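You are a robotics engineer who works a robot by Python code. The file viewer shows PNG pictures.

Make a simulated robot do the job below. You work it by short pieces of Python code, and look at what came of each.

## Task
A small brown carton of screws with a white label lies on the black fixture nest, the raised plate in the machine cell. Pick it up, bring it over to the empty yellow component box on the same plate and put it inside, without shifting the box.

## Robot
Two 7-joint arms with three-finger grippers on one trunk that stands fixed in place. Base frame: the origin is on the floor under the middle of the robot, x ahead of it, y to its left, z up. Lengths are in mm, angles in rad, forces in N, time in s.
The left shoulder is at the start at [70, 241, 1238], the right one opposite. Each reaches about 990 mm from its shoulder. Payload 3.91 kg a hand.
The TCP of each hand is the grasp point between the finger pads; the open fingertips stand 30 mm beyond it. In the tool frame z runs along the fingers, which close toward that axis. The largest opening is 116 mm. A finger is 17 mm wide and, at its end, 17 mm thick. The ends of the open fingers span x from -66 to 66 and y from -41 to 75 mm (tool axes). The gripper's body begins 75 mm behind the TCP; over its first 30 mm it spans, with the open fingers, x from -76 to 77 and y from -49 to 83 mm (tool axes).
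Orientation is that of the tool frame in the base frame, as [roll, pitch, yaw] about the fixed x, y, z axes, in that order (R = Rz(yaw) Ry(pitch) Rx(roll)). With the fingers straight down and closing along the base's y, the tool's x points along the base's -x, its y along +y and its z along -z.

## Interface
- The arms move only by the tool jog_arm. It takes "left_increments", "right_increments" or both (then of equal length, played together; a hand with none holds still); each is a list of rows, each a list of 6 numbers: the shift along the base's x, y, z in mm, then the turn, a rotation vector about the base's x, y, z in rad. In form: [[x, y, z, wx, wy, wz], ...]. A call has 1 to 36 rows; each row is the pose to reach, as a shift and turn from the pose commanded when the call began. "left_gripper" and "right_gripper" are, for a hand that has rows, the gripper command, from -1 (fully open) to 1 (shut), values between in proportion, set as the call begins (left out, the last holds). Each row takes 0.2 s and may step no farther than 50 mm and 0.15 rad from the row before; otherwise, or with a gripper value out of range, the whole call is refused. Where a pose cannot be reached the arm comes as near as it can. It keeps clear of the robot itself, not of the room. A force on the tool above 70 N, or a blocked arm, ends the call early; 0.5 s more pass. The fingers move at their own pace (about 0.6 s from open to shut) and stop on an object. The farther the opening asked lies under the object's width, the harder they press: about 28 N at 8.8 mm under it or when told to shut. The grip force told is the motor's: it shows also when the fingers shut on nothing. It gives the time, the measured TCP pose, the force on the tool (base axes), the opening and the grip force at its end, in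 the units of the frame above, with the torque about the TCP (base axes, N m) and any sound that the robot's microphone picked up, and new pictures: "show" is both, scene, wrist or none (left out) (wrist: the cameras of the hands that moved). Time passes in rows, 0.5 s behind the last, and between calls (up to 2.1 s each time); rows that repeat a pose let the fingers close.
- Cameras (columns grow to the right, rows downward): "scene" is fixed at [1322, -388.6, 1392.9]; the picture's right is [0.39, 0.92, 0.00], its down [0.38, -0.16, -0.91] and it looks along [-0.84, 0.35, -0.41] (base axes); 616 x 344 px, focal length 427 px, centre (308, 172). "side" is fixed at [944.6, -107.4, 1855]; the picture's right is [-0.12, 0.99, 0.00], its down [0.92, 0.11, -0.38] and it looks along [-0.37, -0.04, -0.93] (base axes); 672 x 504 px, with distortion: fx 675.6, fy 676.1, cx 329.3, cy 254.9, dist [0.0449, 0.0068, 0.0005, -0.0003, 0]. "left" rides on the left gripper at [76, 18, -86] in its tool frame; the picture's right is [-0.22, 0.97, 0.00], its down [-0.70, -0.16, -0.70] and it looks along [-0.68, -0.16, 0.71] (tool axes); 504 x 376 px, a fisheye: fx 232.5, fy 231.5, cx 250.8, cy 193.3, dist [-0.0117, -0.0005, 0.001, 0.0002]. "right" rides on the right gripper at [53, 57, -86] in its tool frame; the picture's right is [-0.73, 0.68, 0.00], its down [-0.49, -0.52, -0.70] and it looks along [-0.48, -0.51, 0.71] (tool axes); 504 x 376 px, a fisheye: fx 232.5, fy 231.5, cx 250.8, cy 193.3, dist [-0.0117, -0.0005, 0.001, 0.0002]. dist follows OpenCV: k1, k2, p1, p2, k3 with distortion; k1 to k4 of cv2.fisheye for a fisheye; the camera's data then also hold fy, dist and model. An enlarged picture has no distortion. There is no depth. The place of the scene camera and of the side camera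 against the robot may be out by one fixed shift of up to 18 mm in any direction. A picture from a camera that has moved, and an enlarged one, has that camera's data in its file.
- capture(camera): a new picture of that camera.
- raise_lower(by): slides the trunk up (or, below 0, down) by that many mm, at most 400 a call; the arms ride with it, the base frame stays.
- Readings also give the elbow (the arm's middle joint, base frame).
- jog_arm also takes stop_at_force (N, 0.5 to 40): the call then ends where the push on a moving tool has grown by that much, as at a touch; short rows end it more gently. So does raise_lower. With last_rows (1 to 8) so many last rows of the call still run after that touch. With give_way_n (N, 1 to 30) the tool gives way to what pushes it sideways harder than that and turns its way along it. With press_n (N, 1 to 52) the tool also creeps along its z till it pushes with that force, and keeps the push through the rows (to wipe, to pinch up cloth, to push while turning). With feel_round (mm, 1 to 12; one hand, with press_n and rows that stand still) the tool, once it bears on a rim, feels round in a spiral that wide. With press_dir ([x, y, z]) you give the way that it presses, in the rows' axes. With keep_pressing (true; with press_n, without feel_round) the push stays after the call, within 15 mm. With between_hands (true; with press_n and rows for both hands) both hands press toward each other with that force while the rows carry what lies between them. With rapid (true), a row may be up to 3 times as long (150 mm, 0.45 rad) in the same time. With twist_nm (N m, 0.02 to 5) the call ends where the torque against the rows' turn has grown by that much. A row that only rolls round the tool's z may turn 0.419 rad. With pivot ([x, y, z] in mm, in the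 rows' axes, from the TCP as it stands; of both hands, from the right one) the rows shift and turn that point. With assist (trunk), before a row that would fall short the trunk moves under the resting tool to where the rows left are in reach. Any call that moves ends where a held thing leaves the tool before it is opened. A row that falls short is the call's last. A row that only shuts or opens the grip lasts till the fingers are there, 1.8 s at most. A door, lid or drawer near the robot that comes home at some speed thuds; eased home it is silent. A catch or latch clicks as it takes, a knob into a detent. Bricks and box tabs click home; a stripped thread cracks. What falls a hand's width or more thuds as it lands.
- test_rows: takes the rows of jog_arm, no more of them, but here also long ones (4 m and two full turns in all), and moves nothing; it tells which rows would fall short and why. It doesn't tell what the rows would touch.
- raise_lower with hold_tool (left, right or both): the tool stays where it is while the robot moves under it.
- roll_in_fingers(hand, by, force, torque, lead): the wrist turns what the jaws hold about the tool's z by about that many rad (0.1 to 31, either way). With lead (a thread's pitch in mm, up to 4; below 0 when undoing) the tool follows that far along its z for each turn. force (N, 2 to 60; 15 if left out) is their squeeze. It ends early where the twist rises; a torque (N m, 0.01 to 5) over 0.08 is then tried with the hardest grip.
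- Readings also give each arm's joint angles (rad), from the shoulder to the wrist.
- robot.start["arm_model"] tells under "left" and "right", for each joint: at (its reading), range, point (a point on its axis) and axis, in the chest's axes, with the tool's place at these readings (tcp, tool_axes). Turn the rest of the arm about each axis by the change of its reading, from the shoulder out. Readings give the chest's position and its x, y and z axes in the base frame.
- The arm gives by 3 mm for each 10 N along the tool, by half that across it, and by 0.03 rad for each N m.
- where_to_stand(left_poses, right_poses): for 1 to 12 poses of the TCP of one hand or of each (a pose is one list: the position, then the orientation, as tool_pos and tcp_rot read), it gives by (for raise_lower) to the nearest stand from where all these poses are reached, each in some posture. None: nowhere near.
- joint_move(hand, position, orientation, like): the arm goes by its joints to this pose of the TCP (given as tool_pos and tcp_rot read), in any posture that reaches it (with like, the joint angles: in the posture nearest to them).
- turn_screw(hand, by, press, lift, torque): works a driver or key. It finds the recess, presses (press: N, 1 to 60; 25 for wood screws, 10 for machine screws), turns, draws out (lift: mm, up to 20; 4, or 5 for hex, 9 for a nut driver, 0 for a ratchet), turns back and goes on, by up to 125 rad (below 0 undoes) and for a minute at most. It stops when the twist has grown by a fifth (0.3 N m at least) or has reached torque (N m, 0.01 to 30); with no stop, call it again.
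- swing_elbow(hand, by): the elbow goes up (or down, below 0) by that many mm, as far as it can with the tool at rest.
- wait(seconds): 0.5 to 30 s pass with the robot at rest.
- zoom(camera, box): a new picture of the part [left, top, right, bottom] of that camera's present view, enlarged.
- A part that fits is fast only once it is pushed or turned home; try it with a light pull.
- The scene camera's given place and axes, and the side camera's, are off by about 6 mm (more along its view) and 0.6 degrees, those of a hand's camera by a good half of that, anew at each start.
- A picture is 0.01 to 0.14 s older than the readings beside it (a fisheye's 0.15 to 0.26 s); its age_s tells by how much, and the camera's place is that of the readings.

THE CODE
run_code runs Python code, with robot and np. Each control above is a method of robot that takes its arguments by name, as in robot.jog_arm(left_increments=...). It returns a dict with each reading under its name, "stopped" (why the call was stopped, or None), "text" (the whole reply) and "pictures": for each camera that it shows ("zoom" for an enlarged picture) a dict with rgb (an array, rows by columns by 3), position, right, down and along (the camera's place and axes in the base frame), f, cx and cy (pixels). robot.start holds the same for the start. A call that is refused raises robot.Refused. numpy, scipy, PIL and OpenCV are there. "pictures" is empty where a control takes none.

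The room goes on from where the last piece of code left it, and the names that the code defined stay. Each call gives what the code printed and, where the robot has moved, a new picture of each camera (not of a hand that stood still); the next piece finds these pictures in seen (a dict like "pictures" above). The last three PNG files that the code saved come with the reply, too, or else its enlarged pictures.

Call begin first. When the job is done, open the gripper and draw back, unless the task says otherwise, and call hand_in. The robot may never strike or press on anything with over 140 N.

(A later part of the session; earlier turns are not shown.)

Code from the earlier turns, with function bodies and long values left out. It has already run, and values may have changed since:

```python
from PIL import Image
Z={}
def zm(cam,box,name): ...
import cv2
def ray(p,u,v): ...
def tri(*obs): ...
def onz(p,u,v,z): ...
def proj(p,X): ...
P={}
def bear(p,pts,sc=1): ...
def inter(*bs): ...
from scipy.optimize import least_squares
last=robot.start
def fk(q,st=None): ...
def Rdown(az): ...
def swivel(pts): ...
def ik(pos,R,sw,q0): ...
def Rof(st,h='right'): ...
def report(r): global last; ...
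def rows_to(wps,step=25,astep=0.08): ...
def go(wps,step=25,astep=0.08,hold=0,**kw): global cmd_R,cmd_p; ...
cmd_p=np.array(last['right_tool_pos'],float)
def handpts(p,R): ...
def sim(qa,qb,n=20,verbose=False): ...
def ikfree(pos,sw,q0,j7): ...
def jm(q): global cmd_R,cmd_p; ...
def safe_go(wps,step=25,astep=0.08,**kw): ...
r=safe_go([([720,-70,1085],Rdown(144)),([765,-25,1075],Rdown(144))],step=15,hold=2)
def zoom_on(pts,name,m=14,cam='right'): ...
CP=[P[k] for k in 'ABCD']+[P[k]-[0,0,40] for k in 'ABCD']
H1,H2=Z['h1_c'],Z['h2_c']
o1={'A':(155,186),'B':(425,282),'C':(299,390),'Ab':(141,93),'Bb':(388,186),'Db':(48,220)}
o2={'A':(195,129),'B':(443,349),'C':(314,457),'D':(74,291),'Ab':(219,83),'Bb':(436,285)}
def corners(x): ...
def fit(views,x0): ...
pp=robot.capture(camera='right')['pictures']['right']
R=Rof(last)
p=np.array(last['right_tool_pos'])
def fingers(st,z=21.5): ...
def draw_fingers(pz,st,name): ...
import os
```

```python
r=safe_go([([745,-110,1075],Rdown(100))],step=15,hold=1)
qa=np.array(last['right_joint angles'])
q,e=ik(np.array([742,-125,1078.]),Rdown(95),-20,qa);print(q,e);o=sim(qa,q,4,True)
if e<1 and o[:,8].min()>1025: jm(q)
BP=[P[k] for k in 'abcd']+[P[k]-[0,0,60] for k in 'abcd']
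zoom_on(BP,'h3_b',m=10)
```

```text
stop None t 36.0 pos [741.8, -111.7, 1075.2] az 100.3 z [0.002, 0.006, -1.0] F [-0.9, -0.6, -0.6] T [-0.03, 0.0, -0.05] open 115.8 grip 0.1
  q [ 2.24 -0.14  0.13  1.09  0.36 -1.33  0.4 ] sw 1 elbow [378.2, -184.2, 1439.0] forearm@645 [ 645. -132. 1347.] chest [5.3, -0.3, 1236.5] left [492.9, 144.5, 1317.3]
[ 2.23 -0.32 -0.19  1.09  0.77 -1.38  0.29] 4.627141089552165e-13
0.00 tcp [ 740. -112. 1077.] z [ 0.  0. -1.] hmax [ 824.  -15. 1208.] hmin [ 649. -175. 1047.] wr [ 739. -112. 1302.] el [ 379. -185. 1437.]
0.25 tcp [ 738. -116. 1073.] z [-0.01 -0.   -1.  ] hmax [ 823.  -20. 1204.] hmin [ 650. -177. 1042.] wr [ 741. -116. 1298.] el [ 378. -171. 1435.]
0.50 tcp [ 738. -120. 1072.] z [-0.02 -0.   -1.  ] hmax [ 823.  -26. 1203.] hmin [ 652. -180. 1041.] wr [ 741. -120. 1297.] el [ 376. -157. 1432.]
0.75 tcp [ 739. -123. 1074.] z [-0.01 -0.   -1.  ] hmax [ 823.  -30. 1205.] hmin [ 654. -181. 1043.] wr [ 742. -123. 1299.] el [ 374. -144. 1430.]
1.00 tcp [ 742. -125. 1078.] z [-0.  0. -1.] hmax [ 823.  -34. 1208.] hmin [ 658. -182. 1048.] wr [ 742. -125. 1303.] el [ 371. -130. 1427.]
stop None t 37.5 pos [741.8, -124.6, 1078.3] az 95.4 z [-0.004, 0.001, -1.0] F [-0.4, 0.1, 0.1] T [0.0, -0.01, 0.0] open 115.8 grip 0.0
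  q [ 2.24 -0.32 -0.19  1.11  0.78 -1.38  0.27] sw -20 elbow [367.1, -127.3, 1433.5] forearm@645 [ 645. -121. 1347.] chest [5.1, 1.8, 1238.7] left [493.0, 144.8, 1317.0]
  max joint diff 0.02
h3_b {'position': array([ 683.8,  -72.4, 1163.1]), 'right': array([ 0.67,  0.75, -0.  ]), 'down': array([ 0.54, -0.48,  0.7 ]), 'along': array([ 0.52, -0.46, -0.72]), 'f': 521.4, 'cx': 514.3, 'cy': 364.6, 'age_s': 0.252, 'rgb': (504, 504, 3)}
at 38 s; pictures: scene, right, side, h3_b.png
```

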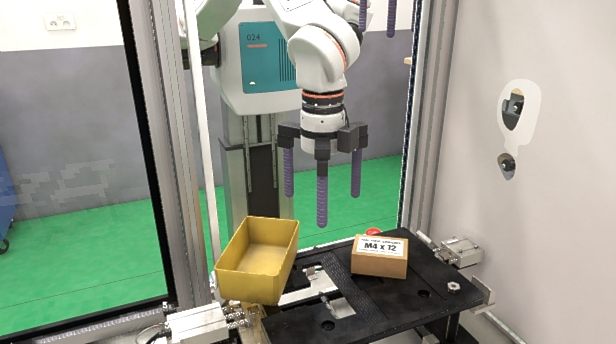

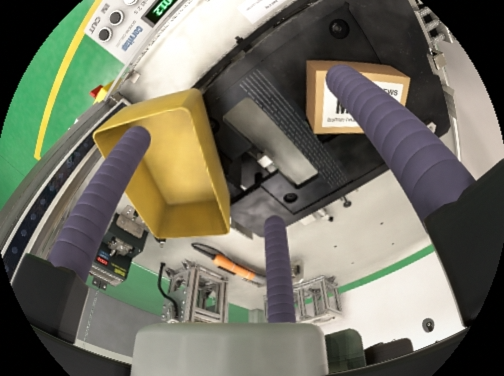

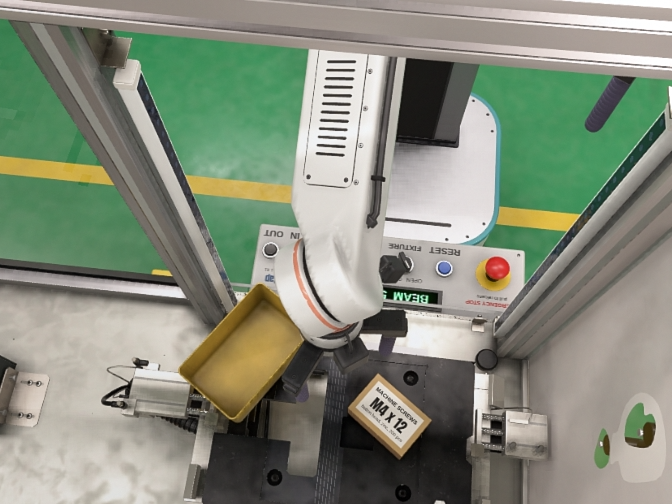

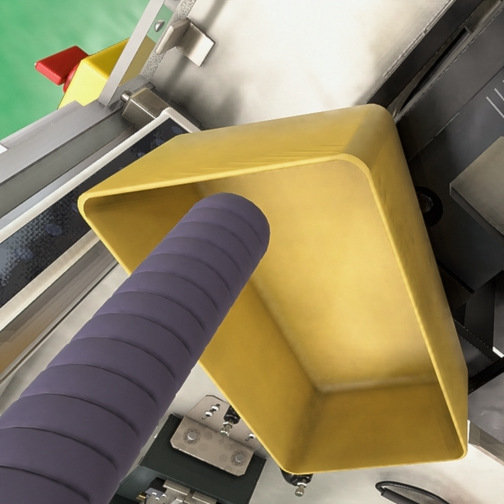

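```python
r=safe_go([([752,-170,1075],Rdown(70))],step=12,hold=1)
if r and not r['stopped'] and swivel(fk(np.array(r['right_joint angles']))[2])<5:
    r=safe_go([([755,-205,1075],Rdown(56.5))],step=8,hold=2)
zoom_on(BP,'h4_b',m=10)
```

```text
stop None t 39.3 pos [754.1, -169.1, 1075.4] az 69.8 z [-0.0, -0.004, -1.0] F [0.1, 0.3, 0.1] T [0.0, -0.03, 0.01] open 115.8 grip 0.0
  q [ 2.22 -0.2  -0.13  1.09  0.63 -1.35  0.71] sw -13 elbow [379.6, -171.4, 1433.1] forearm@645 [ 645. -165. 1350.] chest [5.3, 1.5, 1238.9] left [493.1, 144.4, 1317.0]
stop None t 40.9 pos [755.3, -205.5, 1075.2] az 56.3 z [0.002, -0.009, -1.0] F [-0.3, -0.8, 0.2] T [-0.01, 0.0, -0.05] open 115.8 grip 0.0
  q [ 2.22 -0.18 -0.19  1.09  0.66 -1.35  0.89] sw -15 elbow [381.0, -178.5, 1430.3] forearm@645 [ 645. -191. 1350.] chest [5.0, 1.5, 1238.9] left [492.8, 144.5, 1317.2]
h4_b {'position': array([ 742.1, -126.6, 1160.4]), 'right': array([0.99, 0.16, 0.  ]), 'down': array([ 0.11, -0.7 ,  0.71]), 'along': array([ 0.11, -0.7 , -0.71]), 'f': 378.3, 'cx': 314.5, 'cy': 422.3, 'age_s': 0.246, 'rgb': (504, 504, 3)}
at 41 s; pictures: scene, right, side, h4_b.png
```

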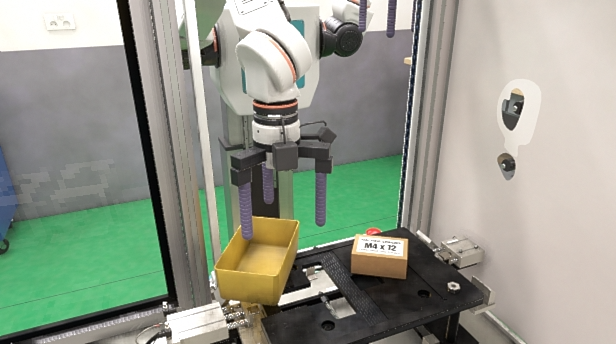

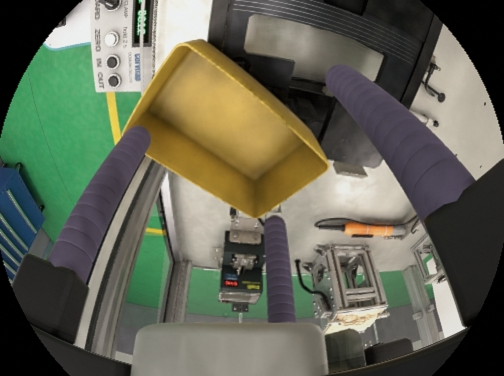

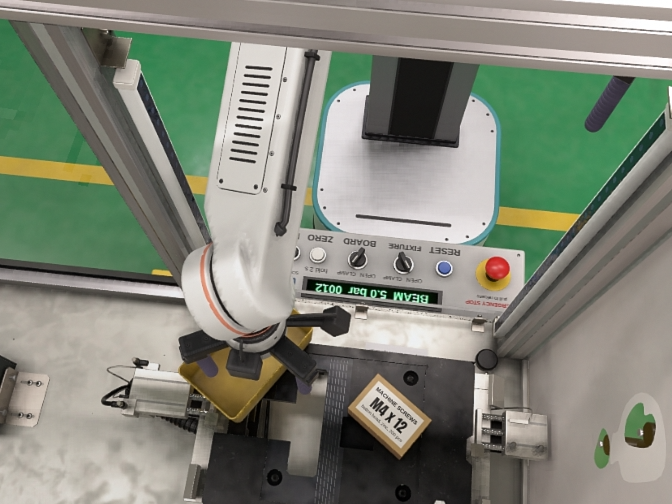

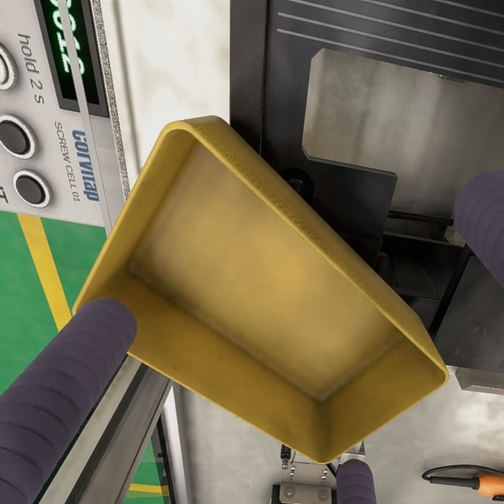

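```python
E={'h1_b':{'ab':[(130,159),(200,177),(280,197)],'bc':[(303,235),(281,305),(255,390)],'cd':[(230,405),(150,392),(70,377)],'da':[(46,350),(42,310)]},
'h3_b':{'ab':[(110,190),(220,174),(320,157)],'bc':[(385,210),(420,320),(458,430)],'cd':[(440,462),(370,467),(305,473)],'da':[(265,447),(205,367),(125,268),(95,228)]},
'h4_b':{'ab':[(155,147),(120,215),(85,290)],'bc':[(210,145),(320,252),(430,355)],'cd':[(435,390),(390,422),(345,452)],'da':[(300,455),(220,410),(140,363)]}}
def bres(x):
    a=np.radians(x[3]);u=np.array([np.cos(a),np.sin(a)]);v=np.array([-np.sin(a),np.cos(a)]);out=[]
    for n,e in E.items():
        for k,pts in e.items():
            for pt in pts:
                X=onz(Z[n],*pt,x[2])[:2]-x[:2]
                out.append({'ab':X@u+x[4]/2,'cd':X@u-x[4]/2,'bc':X@v-x[5]/2,'da':X@v+x[5]/2}[k])
    return np.array(out)
rb=least_squares(bres,[740,-235,1005,-33.5,158,100]);BX=rb.x;print(BX,rb.fun.round(1))
def boxc(x,dz=0):
    a=np.radians(x[3]);u=np.array([np.cos(a),np.sin(a),0]);v=np.array([-np.sin(a),np.cos(a),0]);c=np.array([x[0],x[1],x[2]+dz])
    return [c+u*s*x[4]/2+v*t*x[5]/2 for s,t in[(-1,-1),(-1,1),(1,1),(1,-1)]]
ims=[]
for n in E:
    im=Z[n]['rgb'].copy();cv2.polylines(im,[np.array([proj(Z[n],X) for X in boxc(BX)]).round().astype(np.int32)],True,(255,0,0),1);ims.append(im)
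Image.fromarray(np.hstack(ims)).save('bfit.png')
```

```text
[ 739.01 -232.9  1007.53  -33.67  157.19   97.5 ] [ 0.8  0.3 -0.6 -2.2 -1.9 -1.2  0.5  2.   1.3 -1.9 -1.6  0.1  0.1 -0.6  1.3  0.4  0.4 -0.3 -1.  -0.5  1.   2.   1.   1.4 -0.4 -0.4  0.6  1.1  0.7  1.5 -1.4 -0.3 -0.3
 -0.  -1.1 -0.8]
at 41 s; pictures: bfit.png
```

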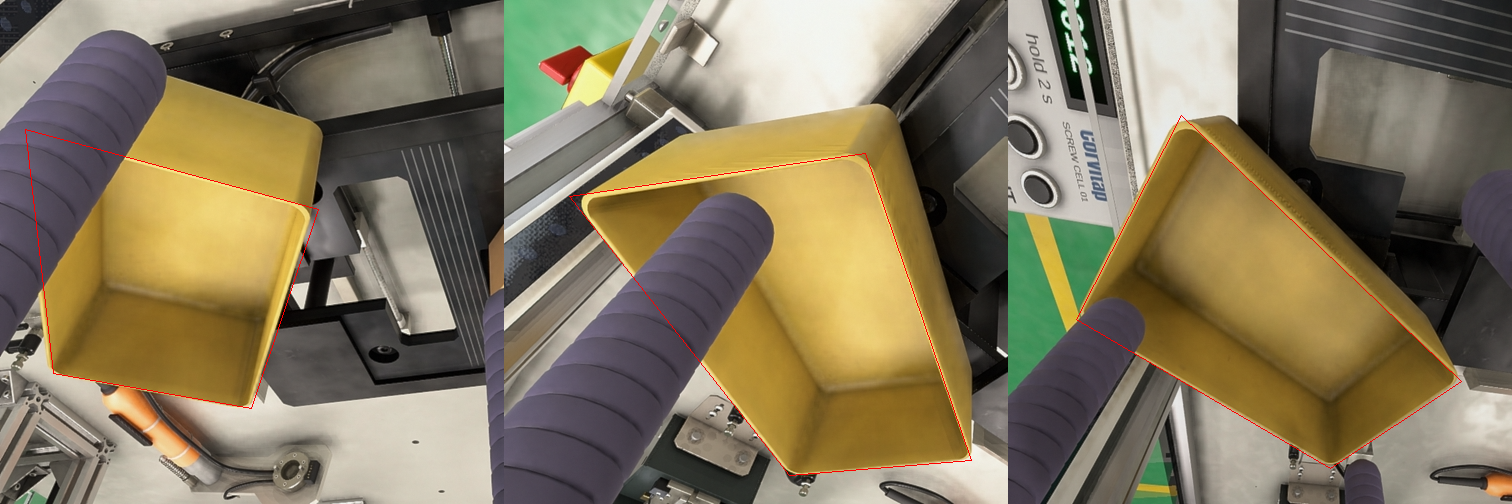

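```python
CX=np.array([797.1,-44.05,987.4,53.6,89.2,58.2,38.5])
az=CX[3]+90;ydir=np.array([np.cos(np.radians(az)),np.sin(np.radians(az)),0])
G=np.array([CX[0],CX[1],0])+30.5*ydir;print(G)
r=safe_go([([752,-170,1075],Rdown(70)),([748,-110,1075],Rdown(100)),([G[0],G[1],1070],Rdown(az))],step=15,hold=1)
if r and not r['stopped']:
    r=safe_go([([G[0],G[1],1030],Rdown(az))],step=8,hold=3)
pz=zoom_on(list(corners(CX).values())+fingers(last)[1:],'h5_c',m=16)
```

```text
[772.55 -25.95   0.  ]
stop None t 45.4 pos [772.3, -26.0, 1069.3] az 143.1 z [0.0, 0.006, -1.0] F [0.1, 0.0, -0.4] T [-0.04, 0.0, 0.0] open 115.8 grip 0.0
  q [ 2.05 -0.25  0.17  0.75  0.41 -1.52 -0.17] sw 2 elbow [398.6, -146.5, 1375.1] forearm@645 [ 645.  -65. 1337.] chest [5.2, 2.0, 1238.9] left [492.8, 145.0, 1317.1]
stop None t 47.1 pos [773.8, -27.0, 1029.4] az 143.1 z [0.002, 0.005, -1.0] F [-0.5, 0.2, -0.3] T [-0.03, 0.0, -0.01] open 115.8 grip 0.0
  q [ 2.01 -0.26  0.15  0.77  0.38 -1.44 -0.21] sw 2 elbow [407.6, -141.0, 1358.4] forearm@645 [ 645.  -65. 1305.] chest [5.1, 2.0, 1238.9] left [492.7, 145.0, 1317.1]
h5_c {'position': array([ 694.8,  -35.4, 1116.6]), 'right': array([-0.1 ,  0.99,  0.01]), 'down': array([0.71, 0.07, 0.7 ]), 'along': array([ 0.7 ,  0.08, -0.71]), 'f': 504.5, 'cx': 355.7, 'cy': 370.7, 'age_s': 0.243, 'rgb': (504, 504, 3)}
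at 47 s; pictures: scene, right, side, h5_c.png
```

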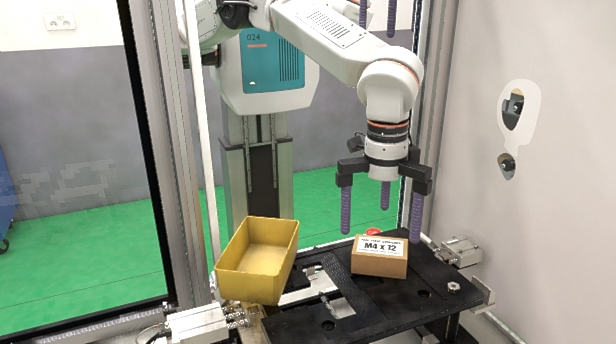

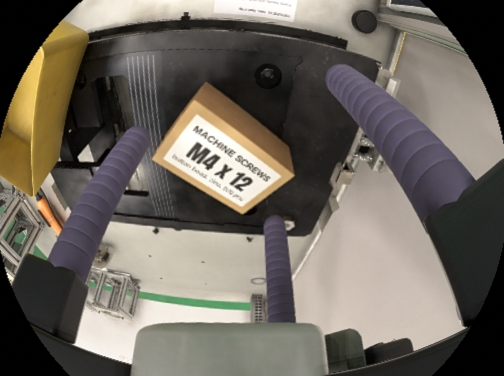

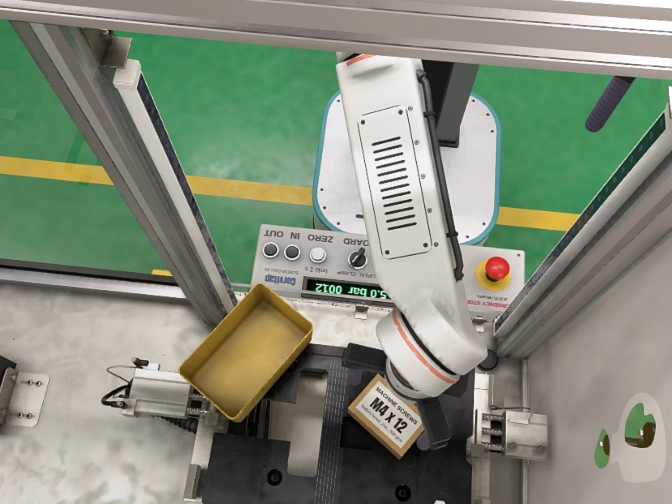

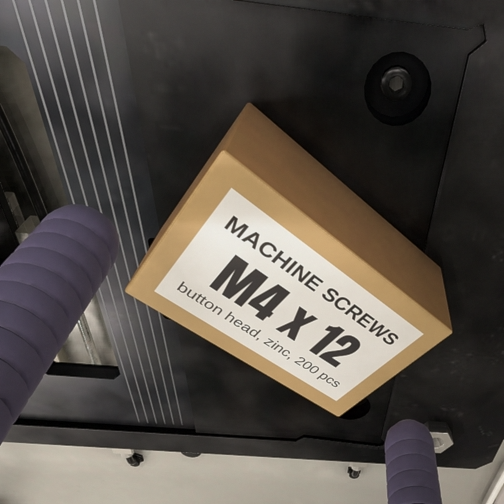

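```python
H5=Z['h5_c'];o5={'A':(223,150),'B':(453,331),'C':(339,416),'D':(125,291),'Ab':(249,102),'Bb':(441,268)}
for v in ([(H1,o1),(H2,o2),(H5,o5)],[(H2,o2),(H5,o5)],[(H1,o1),(H5,o5)]):
    x,e=fit(v,CX);a=np.radians(x[3]);u=np.array([np.cos(a),np.sin(a),0]);w=np.array([np.sin(a),-np.cos(a),0])
    print(x,e,[((F-x[:3])@u).round(1) for F in fingers(last)],[((F-x[:3])@w).round(1) for F in fingers(last)])
zm('scene',[325,195,440,290],'z_scene_g')
zm('side',[335,350,460,470],'z_side_g')
```

```text
[797.51 -43.85 986.82  53.66  89.24  58.37  38.34] 1.149509513100294 [np.float64(0.2), np.float64(56.8), np.float64(-58.2)] [np.float64(-95.5), np.float64(4.6), np.float64(3.6)]
[797.74 -43.77 986.35  53.78  89.44  58.65  38.04] 1.126228735410046 [np.float64(0.2), np.float64(56.6), np.float64(-58.4)] [np.float64(-95.7), np.float64(4.6), np.float64(3.3)]
[797.78 -43.85 986.62  53.59  89.27  58.34  38.55] 1.032542041528036 [np.float64(-0.1), np.float64(56.7), np.float64(-58.3)] [np.float64(-95.7), np.float64(4.3), np.float64(3.4)]
z_scene_g {'position': array([1322. , -388.6, 1392.9]), 'right': array([0.39, 0.92, 0.  ]), 'down': array([ 0.38, -0.16, -0.91]), 'along': array([-0.84,  0.35, -0.41]), 'f': 1547.8, 'cx': 38.2, 'cy': -83.3, 'age_s': 0.082, 'rgb': (344, 616, 3)}
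z_side_g {'position': array([ 944.6, -107.4, 1855. ]), 'right': array([-0.12,  0.99,  0.  ]), 'down': array([ 0.92,  0.11, -0.38]), 'along': array([-0.37, -0.04, -0.93]), 'f': 2867.4, 'cx': 47.2, 'cy': -402.3, 'age_s': 0.084, 'rgb': (506, 672, 3)}
at 47 s; pictures: z_scene_g.png, z_side_g.png
```

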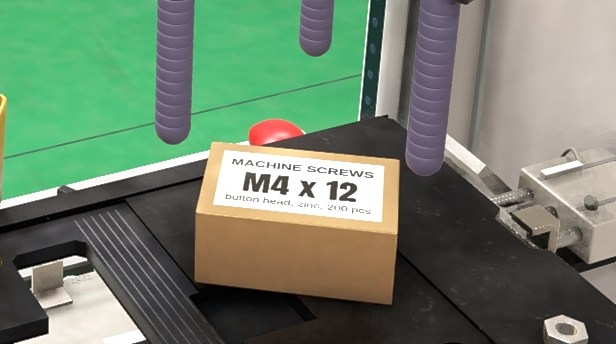

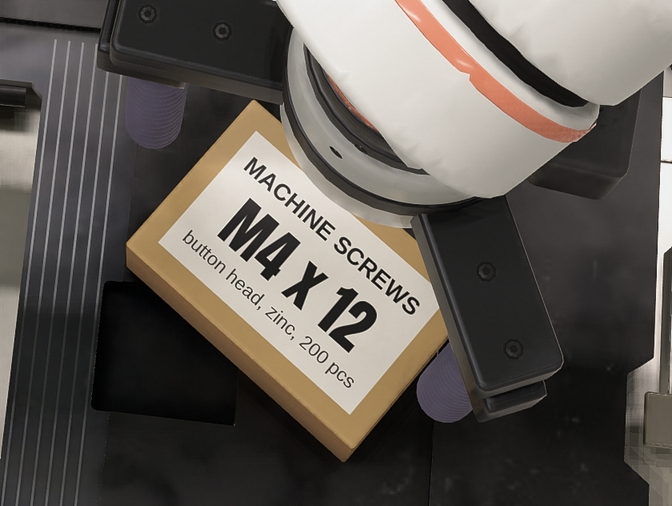

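```python
u=np.array([np.cos(np.radians(53.6)),np.sin(np.radians(53.6)),0])
G2=G+1.0*u+0.5*ydir
r=go([([G2[0],G2[1],1024],Rdown(az+0.3)),([G2[0],G2[1],988],Rdown(az+0.3))],step=4,hold=2,stop_at_force=5)
zm('scene',[325,205,440,295],'z_scene_g')
pz=zoom_on(list(corners(CX).values())+fingers(last)[1:],'h6_c',m=16)
```

```text
stop None t 49.9 pos [773.1, -24.2, 988.5] az 143.5 z [0.0, 0.005, -1.0] F [-0.4, -0.6, 0.6] T [0.01, 0.01, -0.02] open 115.8 grip 0.1
  q [ 1.94 -0.27  0.14  0.76  0.36 -1.38 -0.24] sw 2 elbow [415.5, -138.9, 1334.9] forearm@645 [ 645.  -64. 1271.] chest [5.4, 2.0, 1238.9] left [493.0, 145.0, 1317.0]
z_scene_g {'position': array([1322. , -388.6, 1392.9]), 'right': array([0.39, 0.92, 0.  ]), 'down': array([ 0.38, -0.16, -0.91]), 'along': array([-0.84,  0.35, -0.41]), 'f': 1633.7, 'cx': 23.2, 'cy': -126.1, 'age_s': 0.096, 'rgb': (344, 616, 3)}
h6_c {'position': array([ 696. ,  -33.7, 1073.8]), 'right': array([-0.11,  0.99,  0.  ]), 'down': array([0.71, 0.08, 0.7 ]), 'along': array([ 0.7 ,  0.08, -0.71]), 'f': 463.0, 'cx': 356.2, 'cy': 294.1, 'age_s': 0.257, 'rgb': (504, 504, 3)}
at 50 s; pictures: scene, right, side, z_scene_g.png, h6_c.png
```

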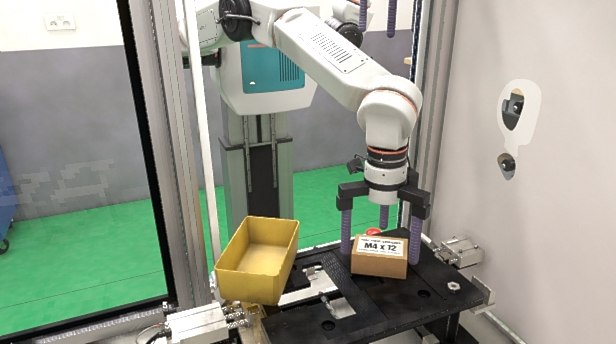

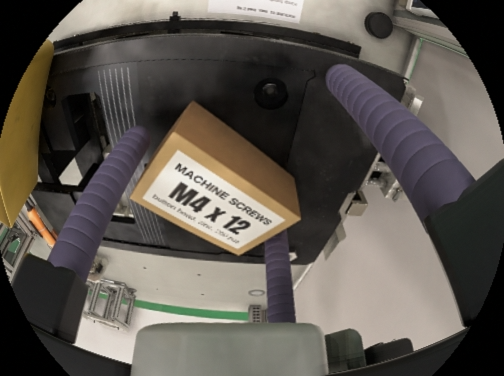

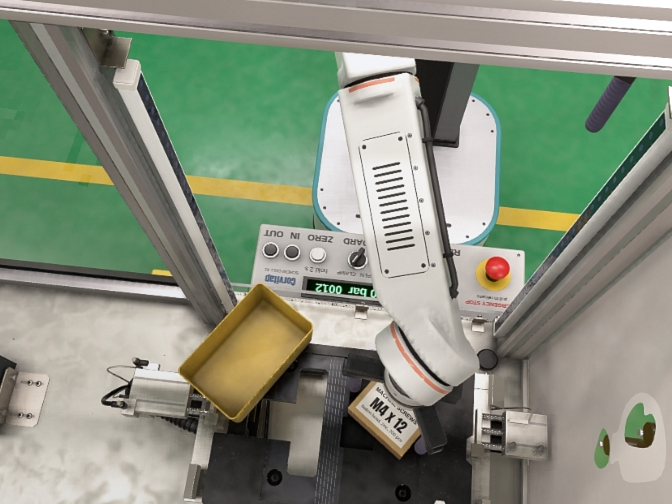

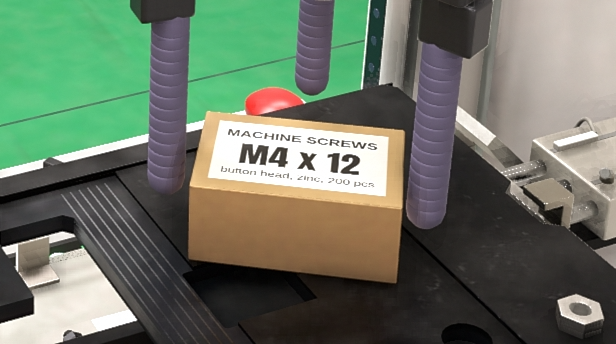

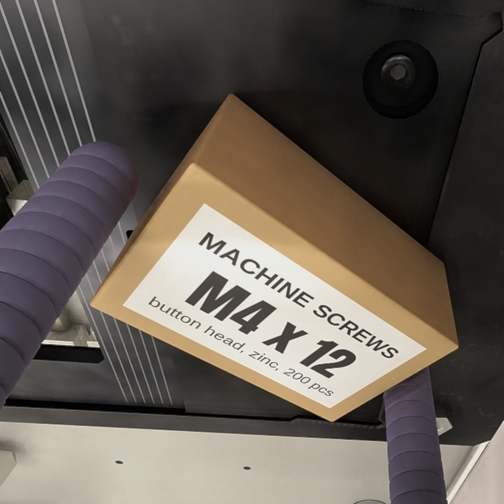

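```python
H6=Z['h6_c'];o6={'A':(193,162),'B':(459,347),'C':(333,422),'D':(90,303),'Ab':(233,93),'Bb':(445,263)}
for v in ([(H1,o1),(H2,o2),(H5,o5),(H6,o6)],[(H2,o2),(H6,o6)],[(H5,o5),(H6,o6)]):
    x,e=fit(v,CX);a=np.radians(x[3]);u=np.array([np.cos(a),np.sin(a),0]);w=np.array([np.sin(a),-np.cos(a),0])
    print(x,e,np.array([((F-x[:3])@u) for F in fingers(last)]),np.array([((F-x[:3])@w) for F in fingers(last)]))
x,e=fit([(H1,o1),(H2,o2),(H5,o5),(H6,o6)],CX);d=corners(x);pz=Z['z_scene_g']
for k,uv in {'A':(207,112),'B':(404,130),'C':(402,205),'D':(190,185),'Cb':(397,283),'Db':(189,259)}.items(): print(k,np.array(uv)-proj(pz,d[k]))
for F,uv in zip(fingers(last),[(312,80),(426,210),(165,176)]): print('finger',np.array(uv)-proj(pz,F))
```

```text
[799.52 -43.54 983.78  53.52  90.77  59.31  38.71] 2.702793772973835 [ -0.1   57.45 -57.56] [-99.2    0.37   0.42]
[800.15 -43.37 982.73  53.5   91.44  59.58  39.27] 2.0438377701234667 [ -0.64  56.94 -58.07] [-99.6   -0.04   0.05]
[802.37 -43.58 980.8   53.52  93.3   60.8   40.17] 2.005827121392936 [ -1.78  55.78 -59.22] [-101.51   -1.94   -1.88]
A [14.33 10.71]
B [13.53  3.41]
C [16.88  3.78]
D [17.14 13.01]
Cb [19.95  7.55]
Db [19.39 14.16]
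finger [11.34 10.78]
finger [13.75 11.67]
finger [ 9.93 11.96]
at 50 s; pictures: none, as the robot has not moved
```

```python
r=go([(cmd_p+[0,0,-4.5],None)],step=2,hold=2,stop_at_force=4)
F0=np.array(robot.wait(seconds=1)['right_ft_force']);print('F0',F0)
r=go([(cmd_p,None)],hold=4,right_gripper=-0.78)
r=go([(cmd_p,None)],hold=4,right_gripper=-0.66)
zm('scene',[325,205,440,295],'z_scene_g')
pz=zoom_on(list(corners(CX).values())+fingers(last)[1:],'h7_c',m=20)
```

```text
stop None t 51.3 pos [773.6, -25.9, 982.2] az 143.5 z [0.0, 0.005, -1.0] F [0.0, 0.0, 0.2] T [-0.02, 0.01, -0.02] open 115.8 grip 0.0
  q [ 1.93 -0.27  0.14  0.75  0.35 -1.37 -0.24] sw 2 elbow [414.6, -139.4, 1335.4] forearm@645 [ 645.  -64. 1268.] chest [5.3, 2.0, 1238.9] left [493.0, 145.0, 1317.0]
F0 [-0.7 -1.  -0.1]
stop None t 53.9 pos [773.7, -26.0, 981.9] az 143.5 z [0.006, -0.001, -1.0] F [-0.5, -1.9, -0.7] T [-0.02, 0.04, 0.02] open 106.2 grip 8.5
  q [ 1.93 -0.27  0.13  0.76  0.35 -1.37 -0.24] sw 2 elbow [414.5, -139.3, 1334.6] forearm@645 [ 645.  -63. 1267.] chest [5.2, 1.8, 1238.9] left [492.9, 144.8, 1317.1]
stop None t 59.9 pos [773.6, -25.4, 982.0] az 143.5 z [0.001, -0.001, -1.0] F [-0.3, 0.5, -2.1] T [0.06, 0.02, 0.01] open 105.9 grip 26.1
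  q [ 1.93 -0.27  0.13  0.75  0.35 -1.37 -0.23] sw 2 elbow [414.5, -139.3, 1334.6] forearm@645 [ 645.  -63. 1267.] chest [5.6, 2.0, 1238.9] left [493.1, 145.0, 1317.0]
z_scene_g {'position': array([1322. , -388.6, 1392.9]), 'right': array([0.39, 0.92, 0.  ]), 'down': array([ 0.38, -0.16, -0.91]), 'along': array([-0.84,  0.35, -0.41]), 'f': 1633.7, 'cx': 23.2, 'cy': -126.1, 'age_s': 0.063, 'rgb': (344, 616, 3)}
h7_c {'position': array([ 695.1,  -32.2, 1068.7]), 'right': array([-0.11,  0.99, -0.  ]), 'down': array([0.71, 0.08, 0.7 ]), 'along': array([ 0.7 ,  0.08, -0.71]), 'f': 432.5, 'cx': 359.1, 'cy': 280.7, 'age_s': 0.259, 'rgb': (504, 504, 3)}
at 60 s; pictures: scene, right, side, z_scene_g.png, h7_c.png
```

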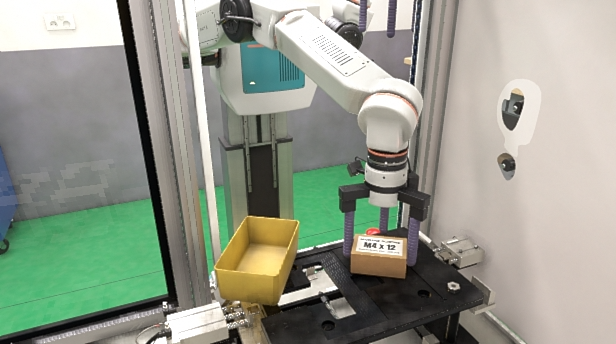

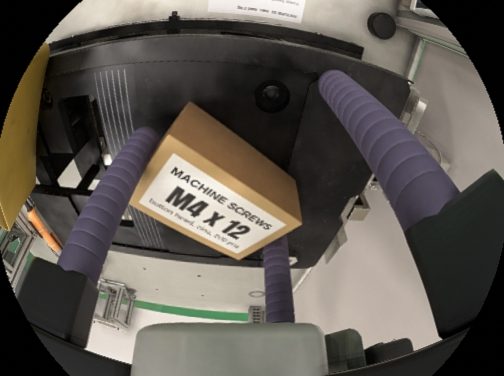

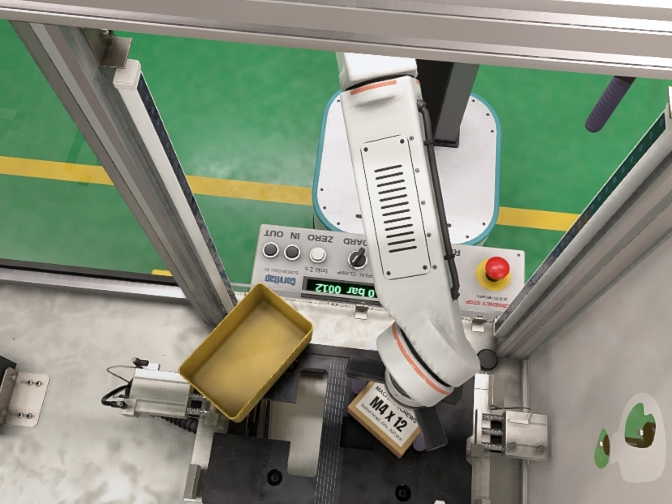

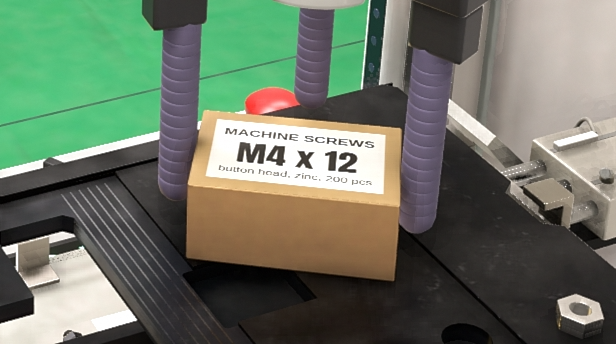

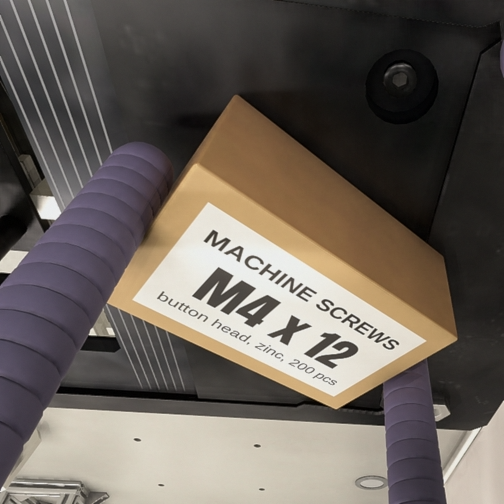

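```python
r=go([(cmd_p+[0,0,15],None)],step=3,hold=3)
r=robot.wait(seconds=2);report(r)
zm('scene',[325,200,440,290],'z_scene_g')
pz=zm('right',[110,85,325,280],'h8_c')
```

```text
stop None t 64.1 pos [772.2, -25.0, 995.4] az 143.5 z [0.0, -0.0, -1.0] F [-0.1, 0.1, -4.3] T [0.09, 0.07, 0.0] open 105.9 grip 25.9
  q [ 1.96 -0.27  0.14  0.76  0.36 -1.39 -0.23] sw 2 elbow [413.1, -140.0, 1342.2] forearm@645 [ 645.  -64. 1278.] chest [6.8, 2.0, 1237.7] left [493.2, 145.0, 1316.9]
stop None t 66.2 pos [772.2, -25.1, 995.3] az 143.5 z [0.0, -0.0, -1.0] F [-0.2, 0.0, -3.3] T [0.07, 0.09, -0.02] open 105.9 grip 26.2
  q [ 1.96 -0.27  0.14  0.76  0.36 -1.39 -0.23] sw 2 elbow [413.1, -140.0, 1342.2] forearm@645 [ 645.  -64. 1278.] chest [6.8, 2.0, 1237.7] left [493.2, 145.0, 1316.9]
z_scene_g {'position': array([1322. , -388.6, 1392.9]), 'right': array([0.39, 0.92, 0.  ]), 'down': array([ 0.38, -0.16, -0.91]), 'along': array([-0.84,  0.35, -0.41]), 'f': 1633.7, 'cx': 23.2, 'cy': -107.0, 'age_s': 0.107, 'rgb': (344, 616, 3)}
h8_c {'position': array([ 695.5,  -33. , 1083.6]), 'right': array([-0.11,  0.99, -0.  ]), 'down': array([0.71, 0.08, 0.7 ]), 'along': array([ 0.7 ,  0.08, -0.71]), 'f': 446.8, 'cx': 342.9, 'cy': 282.2, 'age_s': 0.229, 'rgb': (504, 504, 3)}
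at 67 s; pictures: scene, right, side, z_scene_g.png, h8_c.png
```

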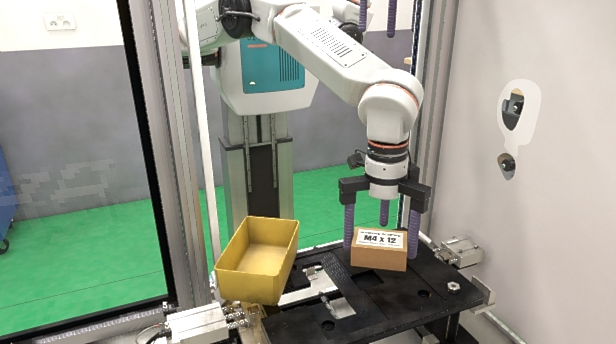

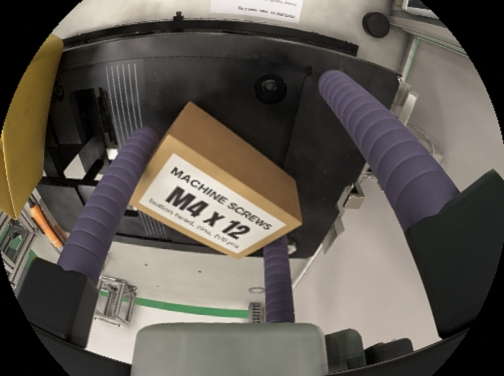

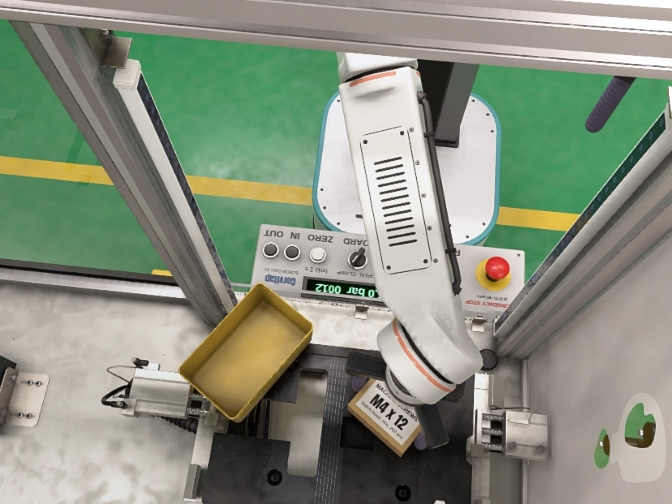

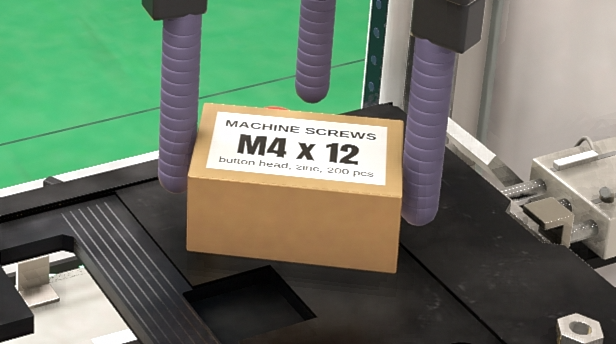

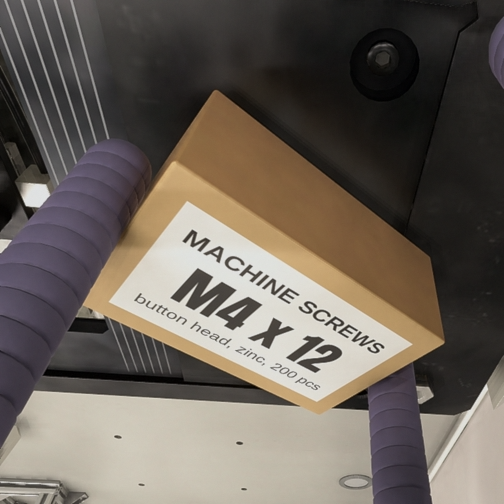

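```python
r=safe_go([([cmd_p[0],cmd_p[1],1078],None)],step=8,hold=1)
if r and not r['stopped']:
    r=safe_go([([750,-110,1078],Rdown(100)),([752,-165,1078],Rdown(70))],step=8,astep=0.06,hold=2)
```

```text
stop None t 71.0 pos [773.0, -24.7, 1076.9] az 143.5 z [0.0, -0.0, -1.0] F [-0.5, 0.2, -4.1] T [0.08, 0.11, 0.0] open 105.9 grip 26.6
  q [ 2.06 -0.26  0.15  0.74  0.44 -1.55 -0.18] sw 1 elbow [400.9, -141.1, 1374.4] forearm@645 [ 645.  -62. 1341.] chest [6.2, 1.5, 1237.2] left [493.0, 145.0, 1317.0]
stop None t 76.1 pos [751.5, -165.7, 1075.6] az 69.6 z [-0.001, -0.001, -1.0] F [0.1, -0.5, -2.8] T [0.13, -0.04, -0.01] open 105.9 grip 26.2
  q [ 2.23 -0.21 -0.13  1.09  0.64 -1.36  0.72] sw -13 elbow [378.1, -169.8, 1433.6] forearm@645 [ 645. -162. 1348.] chest [4.8, 1.1, 1236.7] left [493.4, 144.7, 1316.8]
at 76 s; pictures: scene, right, side
```

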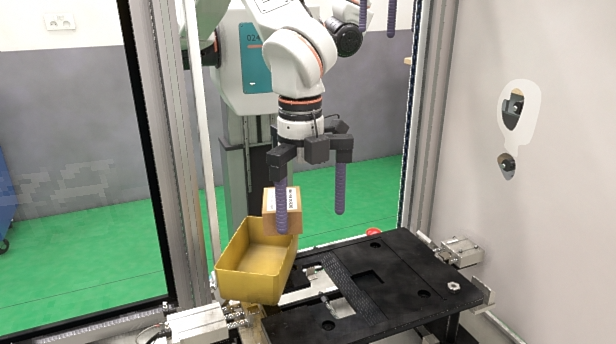

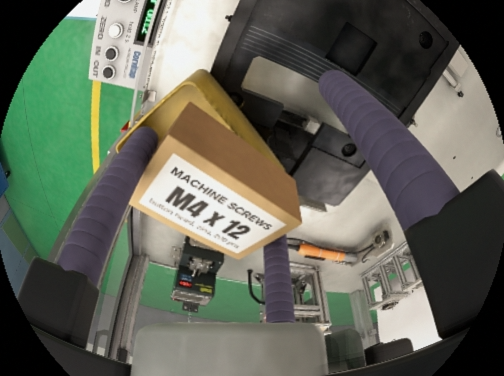

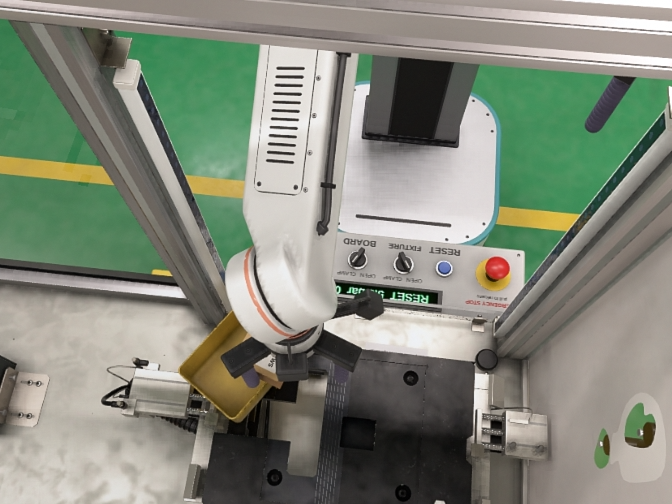

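```python
azb=BX[3]+90;yb=np.array([np.cos(np.radians(azb)),np.sin(np.radians(azb)),0])
T=np.array([BX[0],BX[1],0])+33.5*yb;print(T)
r=safe_go([([T[0],T[1],1078],Rdown(azb)),([T[0],T[1],1056],Rdown(azb))],step=6,astep=0.05,hold=3)
zm('scene',[195,170,345,320],'z_scene_p')
pz=zoom_on(boxc(BX)+boxc(BX,-60),'h9',m=10)
im=pz['rgb'].copy();cv2.polylines(im,[np.array([proj(pz,X) for X in boxc(BX)]).round().astype(np.int32)],True,(255,0,0),1);Image.fromarray(im).save('h9.png')
zm('side',[165,270,345,435],'z_side_p')
```

```text
[ 757.59 -205.02    0.  ]
stop None t 81.1 pos [757.6, -206.3, 1053.9] az 56.1 z [0.0, -0.001, -1.0] F [0.5, -0.4, -3.9] T [0.14, -0.04, 0.01] open 105.9 grip 26.4
  q [ 2.19 -0.17 -0.19  1.09  0.65 -1.32  0.87] sw -15 elbow [385.6, -180.8, 1422.5] forearm@645 [ 645. -195. 1333.] chest [4.6, 0.6, 1236.7] left [492.8, 143.5, 1317.1]
z_scene_p {'position': array([1322. , -388.6, 1392.9]), 'right': array([0.39, 0.92, 0.  ]), 'down': array([ 0.38, -0.16, -0.91]), 'along': array([-0.84,  0.35, -0.41]), 'f': 980.2, 'cx': 395.1, 'cy': 4.6, 'age_s': 0.121, 'rgb': (344, 616, 3)}
h9 {'position': array([ 744.8, -129.4, 1141.4]), 'right': array([0.99, 0.16, 0.  ]), 'down': array([ 0.11, -0.7 ,  0.7 ]), 'along': array([ 0.11, -0.69, -0.71]), 'f': 314.1, 'cx': 331.9, 'cy': 393.7, 'age_s': 0.227, 'rgb': (504, 504, 3)}
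z_side_p {'position': array([ 944.6, -107.4, 1855. ]), 'right': array([-0.12,  0.99,  0.  ]), 'down': array([ 0.92,  0.11, -0.38]), 'along': array([-0.37, -0.04, -0.93]), 'f': 2079.2, 'cx': 563.8, 'cy': -46.4, 'age_s': 0.064, 'rgb': (506, 672, 3)}
at 82 s; pictures: scene, right, side, z_scene_p.png, h9.png, z_side_p.png
```

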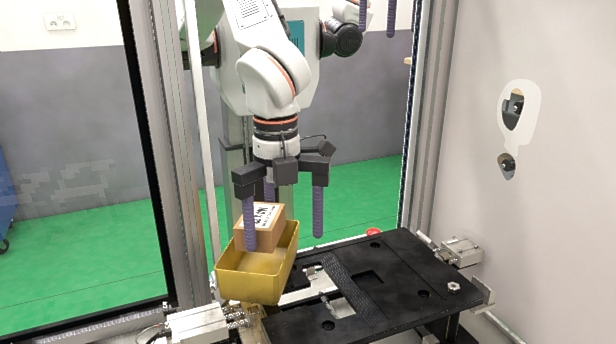

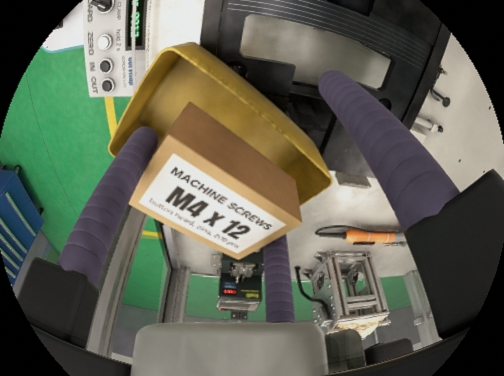

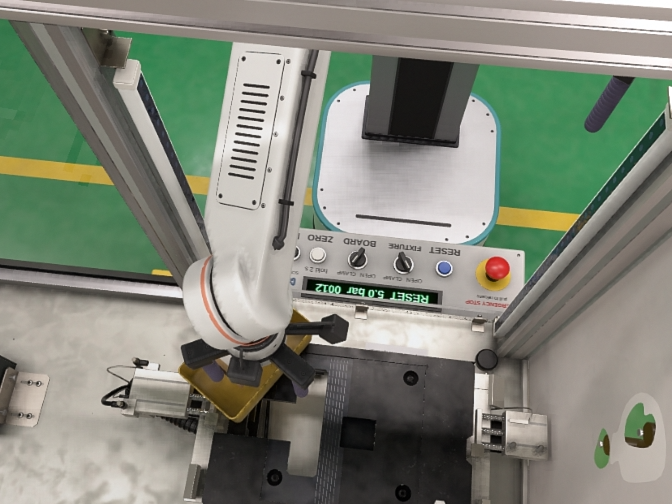

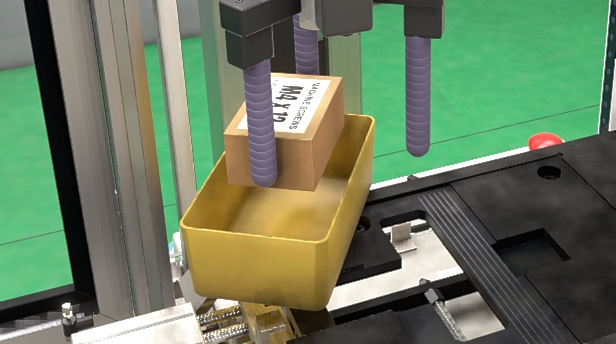

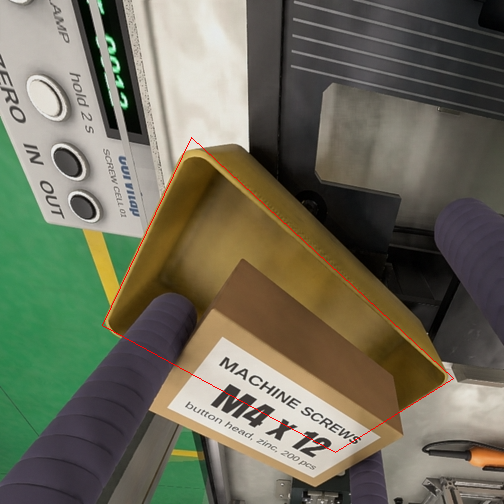

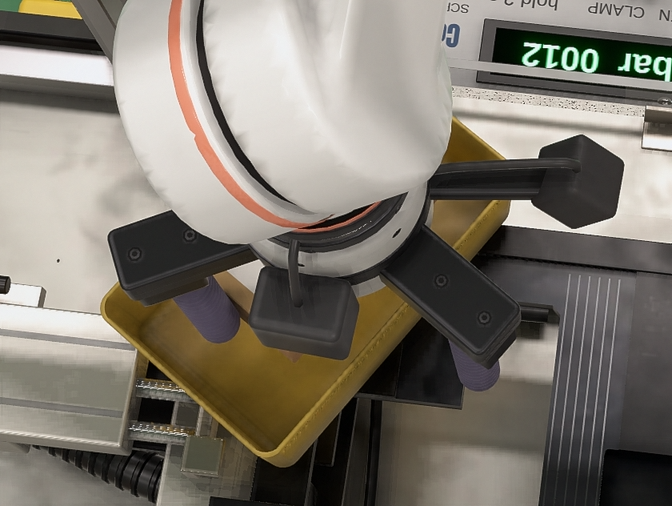

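```python
r=go([([T[0],T[1],999],Rdown(azb))],step=4,hold=2,stop_at_force=2.5)
zm('scene',[195,190,345,320],'z_scene_p')
zm('side',[165,270,345,435],'z_side_p')
```

```text
stop None t 87.7 pos [757.0, -205.6, 997.7] az 56.1 z [0.003, -0.001, -1.0] F [-0.3, 0.2, -3.6] T [0.1, -0.06, 0.01] open 105.9 grip 25.9
  q [ 2.11 -0.18 -0.19  1.09  0.63 -1.22  0.83] sw -14 elbow [401.5, -181.7, 1395.9] forearm@645 [ 645. -195. 1289.] chest [4.6, 0.6, 1236.7] left [492.8, 143.5, 1317.1]
z_scene_p {'position': array([1322. , -388.6, 1392.9]), 'right': array([0.39, 0.92, 0.  ]), 'down': array([ 0.38, -0.16, -0.91]), 'along': array([-0.84,  0.35, -0.41]), 'f': 1131.1, 'cx': 408.6, 'cy': -47.6, 'age_s': 0.077, 'rgb': (344, 616, 3)}
z_side_p {'position': array([ 944.6, -107.4, 1855. ]), 'right': array([-0.12,  0.99,  0.  ]), 'down': array([ 0.92,  0.11, -0.38]), 'along': array([-0.37, -0.04, -0.93]), 'f': 2079.2, 'cx': 563.8, 'cy': -46.4, 'age_s': 0.11, 'rgb': (506, 672, 3)}
at 88 s; pictures: scene, right, side, z_scene_p.png, z_side_p.png
```

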